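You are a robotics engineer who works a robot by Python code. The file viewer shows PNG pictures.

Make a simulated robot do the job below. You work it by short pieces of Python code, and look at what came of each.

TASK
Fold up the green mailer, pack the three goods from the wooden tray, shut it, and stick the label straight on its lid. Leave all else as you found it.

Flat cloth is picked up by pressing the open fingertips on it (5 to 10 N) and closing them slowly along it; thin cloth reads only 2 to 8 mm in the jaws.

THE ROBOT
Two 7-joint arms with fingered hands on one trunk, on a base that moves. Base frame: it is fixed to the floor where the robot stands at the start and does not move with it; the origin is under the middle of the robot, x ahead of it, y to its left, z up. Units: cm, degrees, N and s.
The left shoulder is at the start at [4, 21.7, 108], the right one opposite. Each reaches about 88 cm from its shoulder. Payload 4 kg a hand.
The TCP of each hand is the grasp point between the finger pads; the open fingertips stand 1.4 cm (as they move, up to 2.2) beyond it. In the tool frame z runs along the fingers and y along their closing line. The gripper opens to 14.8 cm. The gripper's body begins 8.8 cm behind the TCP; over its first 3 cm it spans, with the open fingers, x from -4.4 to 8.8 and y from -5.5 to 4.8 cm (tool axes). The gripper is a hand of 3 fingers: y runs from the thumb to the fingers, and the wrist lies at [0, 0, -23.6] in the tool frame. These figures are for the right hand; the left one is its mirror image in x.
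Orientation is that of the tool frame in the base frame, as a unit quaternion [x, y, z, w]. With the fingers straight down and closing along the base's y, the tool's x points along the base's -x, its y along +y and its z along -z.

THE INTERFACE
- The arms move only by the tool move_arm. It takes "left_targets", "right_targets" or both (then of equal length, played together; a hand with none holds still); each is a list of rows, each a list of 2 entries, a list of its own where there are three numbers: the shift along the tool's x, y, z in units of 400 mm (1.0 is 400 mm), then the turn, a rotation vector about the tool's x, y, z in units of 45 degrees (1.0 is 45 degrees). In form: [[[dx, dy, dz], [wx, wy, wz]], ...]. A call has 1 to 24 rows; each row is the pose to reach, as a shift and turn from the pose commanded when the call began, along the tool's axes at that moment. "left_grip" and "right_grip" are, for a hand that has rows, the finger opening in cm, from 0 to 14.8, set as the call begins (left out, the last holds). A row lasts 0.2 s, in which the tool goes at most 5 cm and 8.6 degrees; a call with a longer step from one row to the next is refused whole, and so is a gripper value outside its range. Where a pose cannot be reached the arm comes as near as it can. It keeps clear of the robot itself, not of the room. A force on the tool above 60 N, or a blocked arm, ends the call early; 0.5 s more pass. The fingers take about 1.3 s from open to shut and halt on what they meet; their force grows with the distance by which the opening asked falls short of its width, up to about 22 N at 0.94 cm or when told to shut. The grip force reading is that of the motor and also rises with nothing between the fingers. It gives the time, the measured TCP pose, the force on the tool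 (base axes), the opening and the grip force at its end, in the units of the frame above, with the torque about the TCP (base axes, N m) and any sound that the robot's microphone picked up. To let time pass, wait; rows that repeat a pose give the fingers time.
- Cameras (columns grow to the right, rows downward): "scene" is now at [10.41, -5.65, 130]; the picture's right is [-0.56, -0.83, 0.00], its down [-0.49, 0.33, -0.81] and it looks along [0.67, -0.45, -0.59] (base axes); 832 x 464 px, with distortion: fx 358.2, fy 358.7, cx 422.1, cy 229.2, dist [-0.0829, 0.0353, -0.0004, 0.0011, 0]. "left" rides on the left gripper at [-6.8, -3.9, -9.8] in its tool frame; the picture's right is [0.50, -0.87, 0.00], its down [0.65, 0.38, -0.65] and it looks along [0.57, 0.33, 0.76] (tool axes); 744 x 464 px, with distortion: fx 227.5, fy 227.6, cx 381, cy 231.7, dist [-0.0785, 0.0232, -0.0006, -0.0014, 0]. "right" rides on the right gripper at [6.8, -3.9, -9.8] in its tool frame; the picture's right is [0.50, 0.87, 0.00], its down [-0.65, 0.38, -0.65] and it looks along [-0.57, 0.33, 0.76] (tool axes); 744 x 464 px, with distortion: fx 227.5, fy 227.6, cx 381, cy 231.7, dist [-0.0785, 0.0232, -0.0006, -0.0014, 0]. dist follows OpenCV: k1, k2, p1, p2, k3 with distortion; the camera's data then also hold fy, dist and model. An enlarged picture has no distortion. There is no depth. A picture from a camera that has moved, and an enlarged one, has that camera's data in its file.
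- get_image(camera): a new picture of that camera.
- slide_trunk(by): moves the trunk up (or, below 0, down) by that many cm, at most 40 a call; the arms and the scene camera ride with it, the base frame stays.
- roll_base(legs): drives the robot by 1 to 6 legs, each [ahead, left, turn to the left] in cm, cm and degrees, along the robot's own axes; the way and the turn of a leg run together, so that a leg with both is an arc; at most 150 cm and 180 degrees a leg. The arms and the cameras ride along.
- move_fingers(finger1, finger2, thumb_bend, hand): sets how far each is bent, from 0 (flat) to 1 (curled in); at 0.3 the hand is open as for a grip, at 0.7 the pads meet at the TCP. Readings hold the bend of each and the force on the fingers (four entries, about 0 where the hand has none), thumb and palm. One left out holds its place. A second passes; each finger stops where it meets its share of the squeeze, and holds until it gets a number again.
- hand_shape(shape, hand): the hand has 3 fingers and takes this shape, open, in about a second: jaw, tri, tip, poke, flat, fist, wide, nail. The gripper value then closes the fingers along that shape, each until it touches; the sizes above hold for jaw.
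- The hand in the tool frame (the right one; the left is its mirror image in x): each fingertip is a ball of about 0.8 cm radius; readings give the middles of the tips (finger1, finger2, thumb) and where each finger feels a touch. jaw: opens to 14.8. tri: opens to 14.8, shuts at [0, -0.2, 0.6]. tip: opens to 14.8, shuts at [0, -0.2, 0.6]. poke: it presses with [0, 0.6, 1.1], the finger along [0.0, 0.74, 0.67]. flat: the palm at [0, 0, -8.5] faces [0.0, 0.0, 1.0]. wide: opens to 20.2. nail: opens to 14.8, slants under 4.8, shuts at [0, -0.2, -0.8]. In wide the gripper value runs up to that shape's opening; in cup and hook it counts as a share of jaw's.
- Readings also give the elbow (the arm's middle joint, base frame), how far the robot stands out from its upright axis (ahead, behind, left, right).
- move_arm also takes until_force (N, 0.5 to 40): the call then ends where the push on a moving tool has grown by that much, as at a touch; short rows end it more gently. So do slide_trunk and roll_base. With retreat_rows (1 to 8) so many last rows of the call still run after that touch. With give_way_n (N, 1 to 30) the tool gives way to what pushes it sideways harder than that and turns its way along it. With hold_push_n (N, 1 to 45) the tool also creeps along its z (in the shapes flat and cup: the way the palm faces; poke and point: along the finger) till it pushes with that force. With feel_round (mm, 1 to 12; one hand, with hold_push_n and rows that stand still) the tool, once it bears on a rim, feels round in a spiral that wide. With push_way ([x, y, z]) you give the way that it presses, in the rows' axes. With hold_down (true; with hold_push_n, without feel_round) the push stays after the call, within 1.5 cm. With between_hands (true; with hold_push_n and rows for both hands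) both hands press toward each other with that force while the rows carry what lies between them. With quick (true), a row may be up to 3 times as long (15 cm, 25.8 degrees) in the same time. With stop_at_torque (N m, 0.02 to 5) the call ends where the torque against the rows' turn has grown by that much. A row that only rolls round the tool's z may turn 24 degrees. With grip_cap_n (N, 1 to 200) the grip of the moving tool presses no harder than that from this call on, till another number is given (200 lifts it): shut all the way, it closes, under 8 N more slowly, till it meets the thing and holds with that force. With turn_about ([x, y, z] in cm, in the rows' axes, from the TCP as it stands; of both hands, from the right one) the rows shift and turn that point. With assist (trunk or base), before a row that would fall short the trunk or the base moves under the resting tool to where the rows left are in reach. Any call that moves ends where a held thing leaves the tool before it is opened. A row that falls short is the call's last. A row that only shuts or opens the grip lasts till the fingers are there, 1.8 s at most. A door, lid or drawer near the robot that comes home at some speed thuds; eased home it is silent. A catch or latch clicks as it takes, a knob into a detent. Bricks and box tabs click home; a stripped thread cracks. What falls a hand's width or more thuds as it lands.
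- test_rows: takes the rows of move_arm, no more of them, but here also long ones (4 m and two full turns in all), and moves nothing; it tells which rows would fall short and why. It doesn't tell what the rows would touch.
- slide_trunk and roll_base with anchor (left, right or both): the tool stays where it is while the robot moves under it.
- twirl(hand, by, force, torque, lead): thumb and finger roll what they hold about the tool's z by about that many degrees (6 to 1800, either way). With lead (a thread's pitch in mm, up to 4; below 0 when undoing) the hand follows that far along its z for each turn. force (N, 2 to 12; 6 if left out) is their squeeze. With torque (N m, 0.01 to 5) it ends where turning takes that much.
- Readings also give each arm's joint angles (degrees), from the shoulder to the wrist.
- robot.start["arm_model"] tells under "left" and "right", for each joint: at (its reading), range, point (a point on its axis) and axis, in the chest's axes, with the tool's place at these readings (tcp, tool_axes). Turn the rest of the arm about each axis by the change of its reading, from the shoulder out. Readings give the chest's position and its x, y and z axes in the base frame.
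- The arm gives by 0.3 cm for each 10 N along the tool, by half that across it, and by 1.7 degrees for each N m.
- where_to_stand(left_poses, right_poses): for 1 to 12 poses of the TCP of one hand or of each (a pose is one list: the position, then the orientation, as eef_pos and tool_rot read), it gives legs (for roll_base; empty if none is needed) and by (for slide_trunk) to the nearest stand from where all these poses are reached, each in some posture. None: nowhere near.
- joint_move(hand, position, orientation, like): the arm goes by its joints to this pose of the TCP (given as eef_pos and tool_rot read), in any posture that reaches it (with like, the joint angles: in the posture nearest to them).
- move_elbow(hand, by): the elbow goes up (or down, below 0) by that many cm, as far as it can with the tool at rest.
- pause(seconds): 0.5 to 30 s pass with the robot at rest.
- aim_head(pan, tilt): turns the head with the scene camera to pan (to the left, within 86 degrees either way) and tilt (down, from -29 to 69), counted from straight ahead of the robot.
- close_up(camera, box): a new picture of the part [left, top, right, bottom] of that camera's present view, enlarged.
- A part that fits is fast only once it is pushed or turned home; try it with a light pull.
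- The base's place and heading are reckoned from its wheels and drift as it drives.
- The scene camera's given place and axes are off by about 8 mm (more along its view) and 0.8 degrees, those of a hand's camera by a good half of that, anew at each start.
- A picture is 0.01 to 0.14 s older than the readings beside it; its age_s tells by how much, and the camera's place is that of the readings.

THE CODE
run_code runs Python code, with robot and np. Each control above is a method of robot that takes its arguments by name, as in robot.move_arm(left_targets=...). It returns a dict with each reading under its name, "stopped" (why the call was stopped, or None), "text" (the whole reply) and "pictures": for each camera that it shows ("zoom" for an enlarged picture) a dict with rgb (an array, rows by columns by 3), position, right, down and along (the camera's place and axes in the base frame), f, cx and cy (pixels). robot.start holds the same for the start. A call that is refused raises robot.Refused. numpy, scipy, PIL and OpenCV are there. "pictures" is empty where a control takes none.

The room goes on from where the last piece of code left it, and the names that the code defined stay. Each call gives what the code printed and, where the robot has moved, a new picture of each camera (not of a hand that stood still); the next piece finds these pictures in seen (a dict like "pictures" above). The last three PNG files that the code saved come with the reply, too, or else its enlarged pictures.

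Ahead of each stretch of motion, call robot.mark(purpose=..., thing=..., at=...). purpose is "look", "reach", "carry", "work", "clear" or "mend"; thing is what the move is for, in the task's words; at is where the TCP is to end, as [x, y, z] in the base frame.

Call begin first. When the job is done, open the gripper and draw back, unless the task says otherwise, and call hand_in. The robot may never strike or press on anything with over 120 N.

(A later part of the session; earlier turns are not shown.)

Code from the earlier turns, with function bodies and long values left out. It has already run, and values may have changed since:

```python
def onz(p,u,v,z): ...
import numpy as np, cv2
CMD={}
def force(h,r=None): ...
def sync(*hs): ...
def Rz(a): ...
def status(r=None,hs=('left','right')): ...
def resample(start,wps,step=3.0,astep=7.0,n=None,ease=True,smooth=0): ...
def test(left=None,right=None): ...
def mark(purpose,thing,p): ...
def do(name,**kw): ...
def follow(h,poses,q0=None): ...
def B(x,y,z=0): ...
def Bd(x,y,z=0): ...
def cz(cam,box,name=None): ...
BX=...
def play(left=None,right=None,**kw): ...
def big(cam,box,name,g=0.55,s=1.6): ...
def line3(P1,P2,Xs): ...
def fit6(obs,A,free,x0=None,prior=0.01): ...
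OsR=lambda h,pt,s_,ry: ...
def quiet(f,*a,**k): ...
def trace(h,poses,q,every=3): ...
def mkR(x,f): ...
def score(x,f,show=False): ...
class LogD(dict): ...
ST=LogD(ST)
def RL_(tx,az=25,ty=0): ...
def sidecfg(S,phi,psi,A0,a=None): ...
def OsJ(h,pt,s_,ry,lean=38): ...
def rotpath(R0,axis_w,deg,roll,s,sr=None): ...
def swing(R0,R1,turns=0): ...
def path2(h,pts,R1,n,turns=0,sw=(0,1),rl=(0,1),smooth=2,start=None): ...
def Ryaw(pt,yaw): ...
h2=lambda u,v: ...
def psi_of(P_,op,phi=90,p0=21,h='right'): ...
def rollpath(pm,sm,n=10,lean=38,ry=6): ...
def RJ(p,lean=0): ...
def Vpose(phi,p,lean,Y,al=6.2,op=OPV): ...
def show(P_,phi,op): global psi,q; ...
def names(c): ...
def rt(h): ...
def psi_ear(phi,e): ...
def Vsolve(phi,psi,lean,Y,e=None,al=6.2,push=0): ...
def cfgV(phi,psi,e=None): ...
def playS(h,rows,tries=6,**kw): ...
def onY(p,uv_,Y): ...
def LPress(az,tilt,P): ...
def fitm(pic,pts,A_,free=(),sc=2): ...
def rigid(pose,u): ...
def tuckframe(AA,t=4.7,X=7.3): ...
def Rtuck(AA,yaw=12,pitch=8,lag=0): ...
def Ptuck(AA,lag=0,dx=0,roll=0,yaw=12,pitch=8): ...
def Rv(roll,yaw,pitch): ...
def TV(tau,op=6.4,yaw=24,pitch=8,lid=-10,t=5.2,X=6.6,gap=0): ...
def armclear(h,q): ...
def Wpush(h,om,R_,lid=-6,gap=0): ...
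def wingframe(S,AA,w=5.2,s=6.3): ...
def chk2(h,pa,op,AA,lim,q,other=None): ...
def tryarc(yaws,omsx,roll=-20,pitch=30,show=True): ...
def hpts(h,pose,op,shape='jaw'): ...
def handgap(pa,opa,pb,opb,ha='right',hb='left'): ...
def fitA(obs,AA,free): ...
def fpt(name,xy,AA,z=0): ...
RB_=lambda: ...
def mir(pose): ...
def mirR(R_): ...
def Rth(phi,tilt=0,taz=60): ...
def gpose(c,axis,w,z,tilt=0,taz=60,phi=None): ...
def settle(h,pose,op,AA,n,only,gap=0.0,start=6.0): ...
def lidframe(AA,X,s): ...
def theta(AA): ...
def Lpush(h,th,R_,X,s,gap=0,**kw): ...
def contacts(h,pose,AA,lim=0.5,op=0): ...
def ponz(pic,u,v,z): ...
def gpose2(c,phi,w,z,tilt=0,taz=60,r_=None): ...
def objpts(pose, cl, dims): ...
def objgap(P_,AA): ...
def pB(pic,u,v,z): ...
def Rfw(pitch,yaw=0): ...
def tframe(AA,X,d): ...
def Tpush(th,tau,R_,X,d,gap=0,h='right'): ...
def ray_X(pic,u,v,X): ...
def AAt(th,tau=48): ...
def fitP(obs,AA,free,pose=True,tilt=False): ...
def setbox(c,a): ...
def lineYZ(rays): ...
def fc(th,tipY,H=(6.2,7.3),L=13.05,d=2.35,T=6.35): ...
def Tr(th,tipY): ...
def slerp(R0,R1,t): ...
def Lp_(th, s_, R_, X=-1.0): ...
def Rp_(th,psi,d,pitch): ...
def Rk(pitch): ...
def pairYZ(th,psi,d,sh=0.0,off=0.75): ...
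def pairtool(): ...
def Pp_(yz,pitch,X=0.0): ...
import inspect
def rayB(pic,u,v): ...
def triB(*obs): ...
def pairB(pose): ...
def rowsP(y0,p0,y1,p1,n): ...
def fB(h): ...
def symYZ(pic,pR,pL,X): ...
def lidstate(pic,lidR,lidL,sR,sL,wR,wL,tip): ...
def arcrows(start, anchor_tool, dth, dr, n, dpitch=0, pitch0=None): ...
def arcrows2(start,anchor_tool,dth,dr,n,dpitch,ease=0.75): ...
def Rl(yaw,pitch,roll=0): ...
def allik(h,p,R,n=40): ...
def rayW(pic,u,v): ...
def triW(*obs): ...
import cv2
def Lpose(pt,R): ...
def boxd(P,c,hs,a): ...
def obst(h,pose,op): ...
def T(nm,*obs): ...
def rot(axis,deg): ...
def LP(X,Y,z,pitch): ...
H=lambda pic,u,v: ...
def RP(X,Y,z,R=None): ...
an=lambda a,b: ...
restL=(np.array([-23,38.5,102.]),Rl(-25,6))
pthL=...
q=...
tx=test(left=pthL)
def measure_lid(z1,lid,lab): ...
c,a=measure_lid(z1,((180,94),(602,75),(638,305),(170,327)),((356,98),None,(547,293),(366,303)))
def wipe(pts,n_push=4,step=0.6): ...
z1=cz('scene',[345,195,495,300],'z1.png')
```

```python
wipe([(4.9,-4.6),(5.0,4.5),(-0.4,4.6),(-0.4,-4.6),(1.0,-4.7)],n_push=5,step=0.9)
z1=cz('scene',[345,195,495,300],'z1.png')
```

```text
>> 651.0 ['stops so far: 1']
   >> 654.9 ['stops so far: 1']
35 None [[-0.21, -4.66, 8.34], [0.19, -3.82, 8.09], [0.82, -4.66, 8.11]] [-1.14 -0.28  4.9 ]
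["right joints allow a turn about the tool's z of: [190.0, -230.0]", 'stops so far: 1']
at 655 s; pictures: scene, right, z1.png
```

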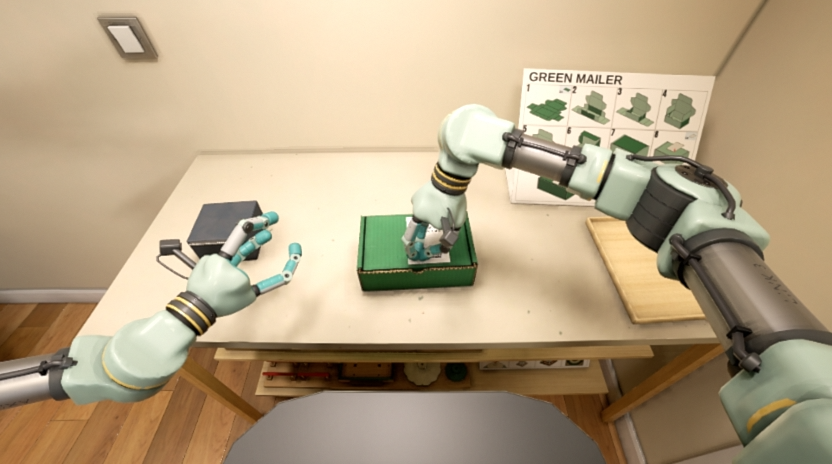

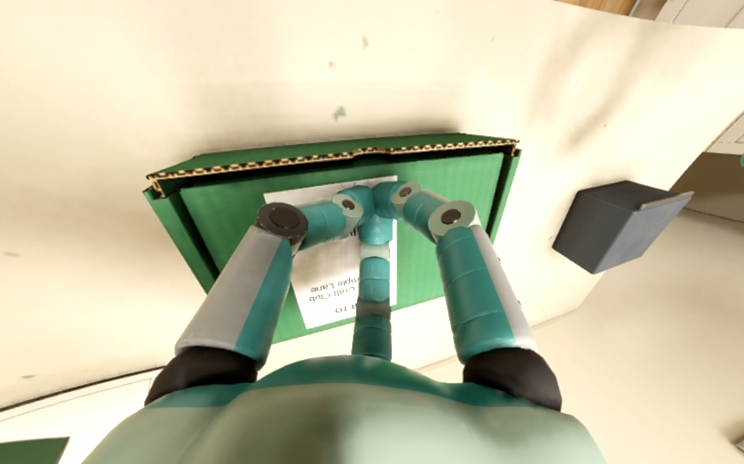

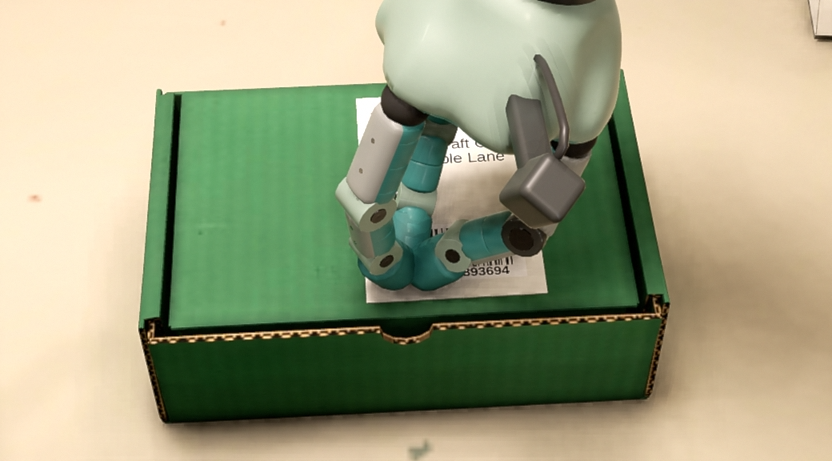

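```python
sync('right'); p,R=CMD['right']
restR=(np.array([21,39,105.]),R)
pthR=resample(CMD['right'],[(p+np.array([0.3,0,3.5]),R),(p+np.array([5,-0.5,8.5]),R),restR],step=2.8,smooth=2)
tx=test(right=pthR); print(tx)
if tx.startswith('every row'):
    mark('clear','label',restR[0])
    play(right=pthR[:3])  if False else None
    play(right=pthR,rg=7)
    status()
    z1=cz('scene',[345,195,495,300],'z1.png')
    rb=big('right',[0,0,744,464],'rb.png',0.9,2)
    z3=cz('left',[290,160,450,320],'z3.png')
```

```text
every row is in reach
right fingertips at the last pose, as now bent (base frame): [[63.2, -75.6, 104.5], [64.1, -75.8, 104.2], [63.5, -76.6, 104.2]]
   >> 657.5 ['stops so far: 1']
t 657.5 stopped: None
left p [-23.1   38.57 101.93] z [ 0.42  0.9  -0.1 ] y [-0.05 -0.09 -0.99]  err 0.14/0.6 F [-0.48  0.25 -0.3 ] open 4.93 bend [0.56, 0.56, 0.57] ff [0.2, 0.0, 0.0, 0.1, 0.0, 0.0]
    tips [[-25.5, 40.19, 100.17], [-20.33, 37.74, 100.07], [-22.67, 39.39, 105.19]] q [45.3, 72.9, -88.2, 133.6, -38.3, -50.9, -55.1] elbow [-55.58   4.7  115.36]
right p [ 21.12  38.92 104.7 ] z [-0.3  -0.15 -0.94] y [-0.87  0.46  0.2 ]  err 0.34/0.2 F [ 0.3  -0.03 -0.7 ] open 6.95 bend [0.51, 0.51, 0.51] ff [0.0, 0.0, 0.1, 0.1, 0.0, 0.0]
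    tips [[17.6, 36.53, 105.53], [20.58, 43.05, 103.51], [24.71, 36.88, 103.29]] q [87.2, 48.0, -81.3, 96.8, 141.9, -108.7, 20.5] elbow [ 47.    21.53 124.08]
  >> right joints allow a turn about the tool's z of: [190.0, -230.0]
  >> stops so far: 1
  ++ stops so far 1
at 657 s; pictures: scene, right, z1.png, rb.png, z3.png
```

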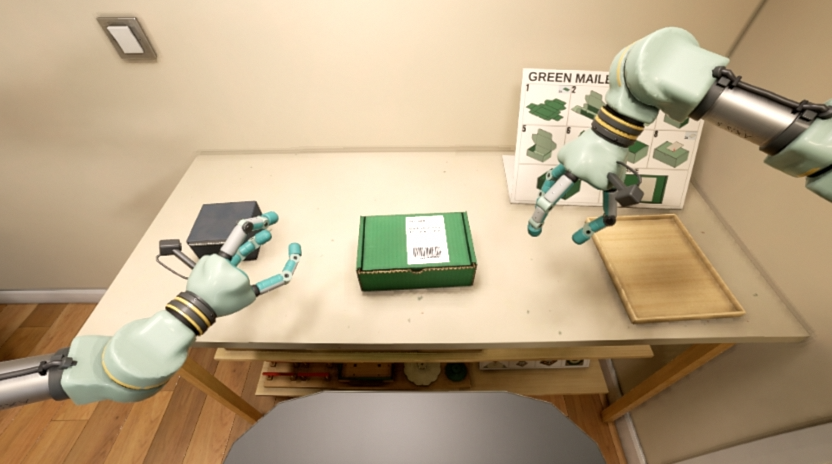

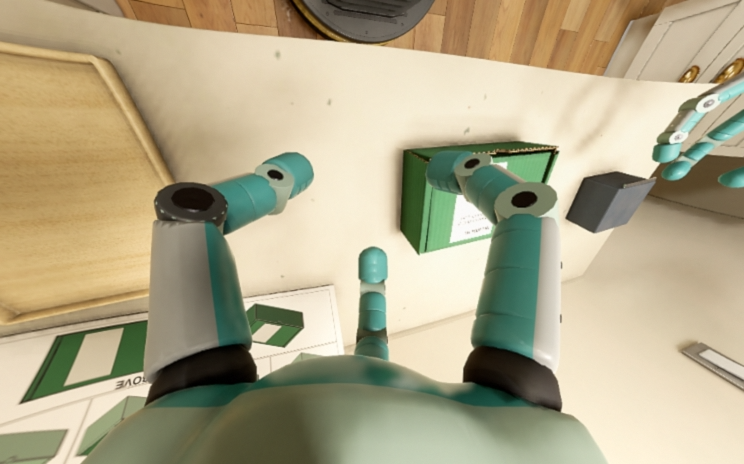

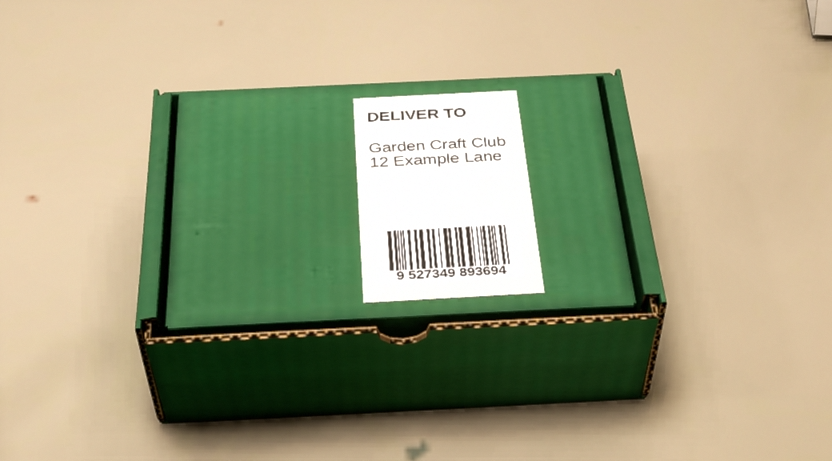

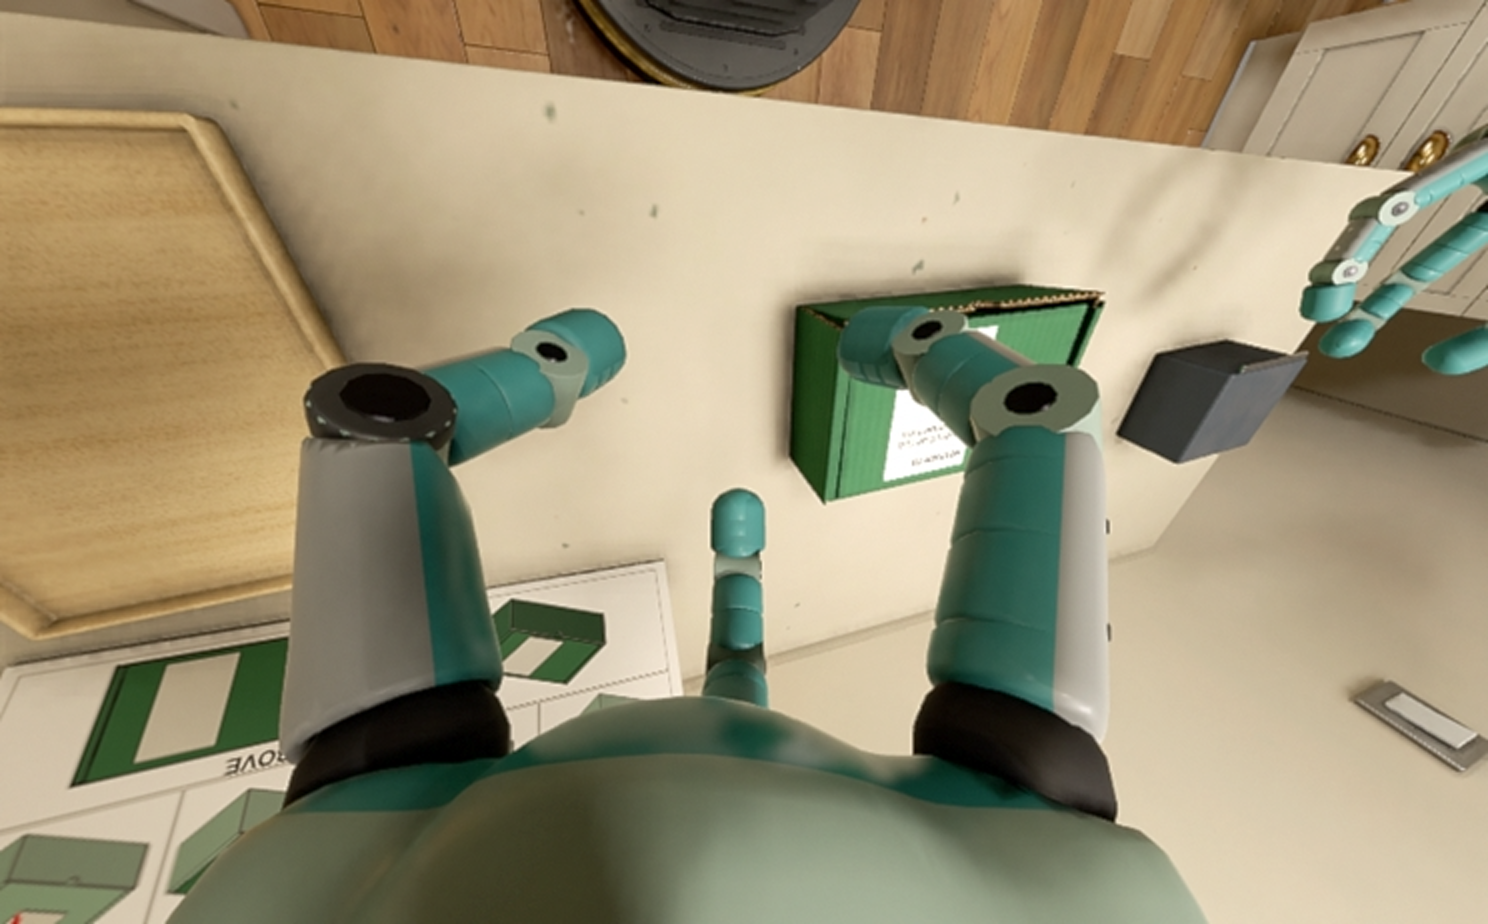

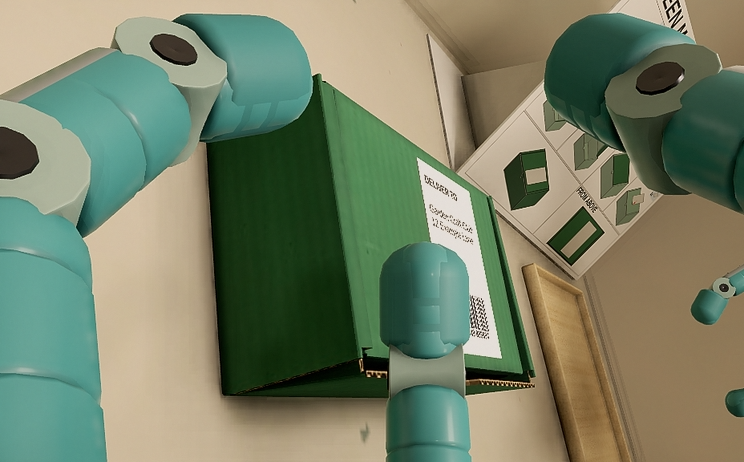

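```python
before=z1['rgb'].astype(float)
do('pause',seconds=5)
z1=cz('scene',[345,195,495,300],'z1.png')
sh,_=cv2.phaseCorrelate(before.mean(2)[60:430,120:700],z1['rgb'].astype(float).mean(2)[60:430,120:700]); print('shift px',np.round(sh,2))
g=z1['rgb'].astype(float); m=(g[...,2]>170)&(g[...,0]>200)&(np.abs(g[...,0]-g[...,2])<30)
m[:80]=0; m[:,:330]=0; m[:,570:]=0; m[312:]=0
cn=max(cv2.findContours(m.astype(np.uint8),cv2.RETR_EXTERNAL,cv2.CHAIN_APPROX_NONE)[0],key=cv2.contourArea)
quad=cv2.approxPolyDP(cn,6,True)[:,0]; print(quad.tolist())
qs=sorted(quad.tolist(),key=lambda p:p[1]); top=sorted(qs[:2]); bot=sorted(qs[2:])
c,a=measure_lid(z1,((179,94),(598,75),(635,305),(167,327)),(top[0],top[1],bot[1],bot[0]))
za=cz('scene',[350,250,400,290],'za.png'); zb=cz('scene',[440,245,490,285],'zb.png')
print('dispenser BR top',np.round(onz(seen['scene'] if False else cz('scene',[170,190,290,270]),0,0,92),1) if False else '')
print(ST['r']['text'][-300:])
```

```text
>> 662.5 ['stops so far: 1']
shift px [0.73 0.72]
[[516, 91], [354, 99], [364, 302], [544, 292]]
lid c [-0.58 46.09 92.52] yaw 3.13 [3.4 3.1 3.4 2.6]
lid [[-9.82, 6.44], [9.85, 6.53], [9.74, -6.49], [-9.76, -6.48]]
label [[-1.68, 5.64], [5.89, 5.72], [6.0, -5.66], [-1.58, -5.74]]
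dispenser BR top 
08]
trunk travel left (down, up): [-41.9, 8.6]
robot x, y, heading: [13.84, -60.28, 5.8]
stands out: [57.2, 27.6, 62.3, 53.9]
chest position: [14.32, -60.25, 124.75]
chest axes: [[0.9948, 0.1022, -0.0037], [-0.1022, 0.9948, -0.0004], [0.0036, 0.0007, 1.0]]
head pan, tilt: [0.0, 47.9]
stops so far: 1
at 662 s; pictures: scene, z1.png, za.png, zb.png
```

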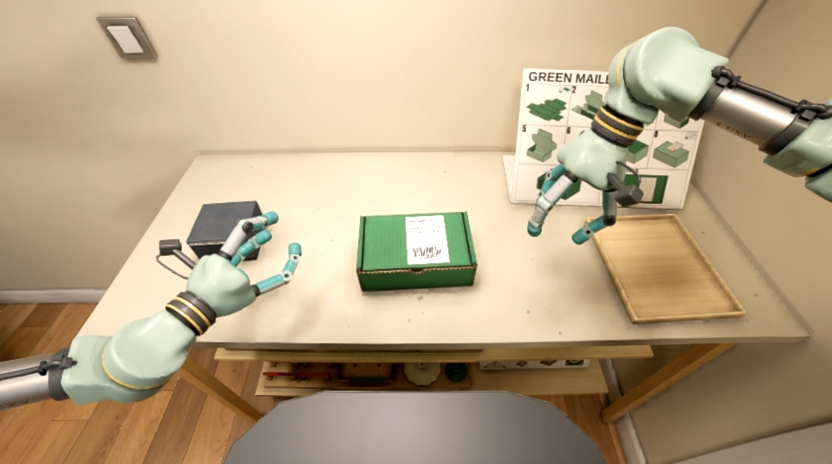

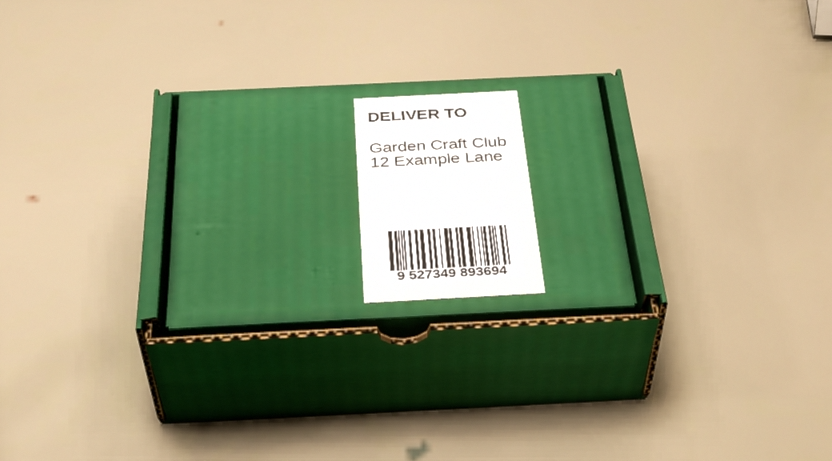

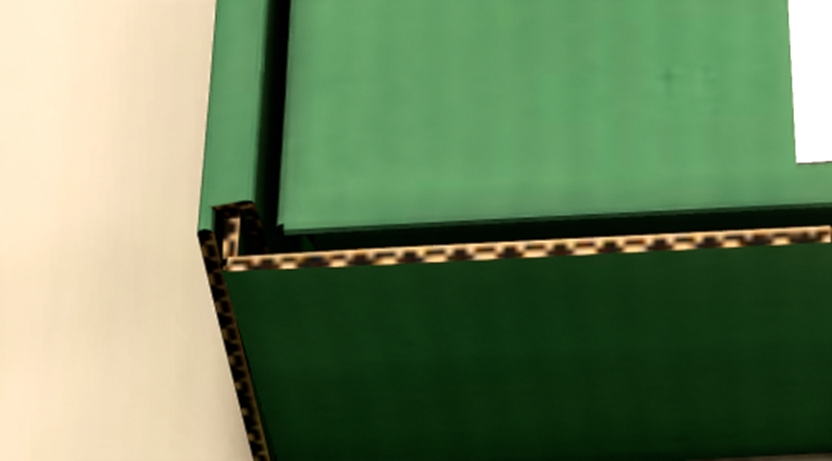

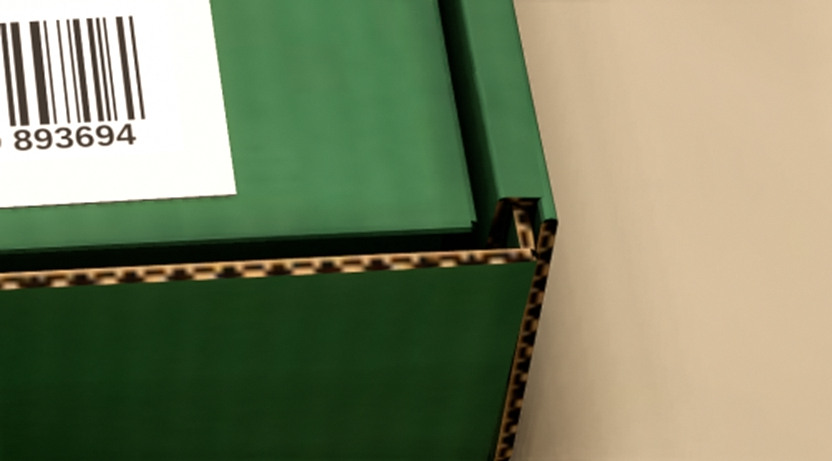

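Request:
hand_in()

```text
Handed in.
```

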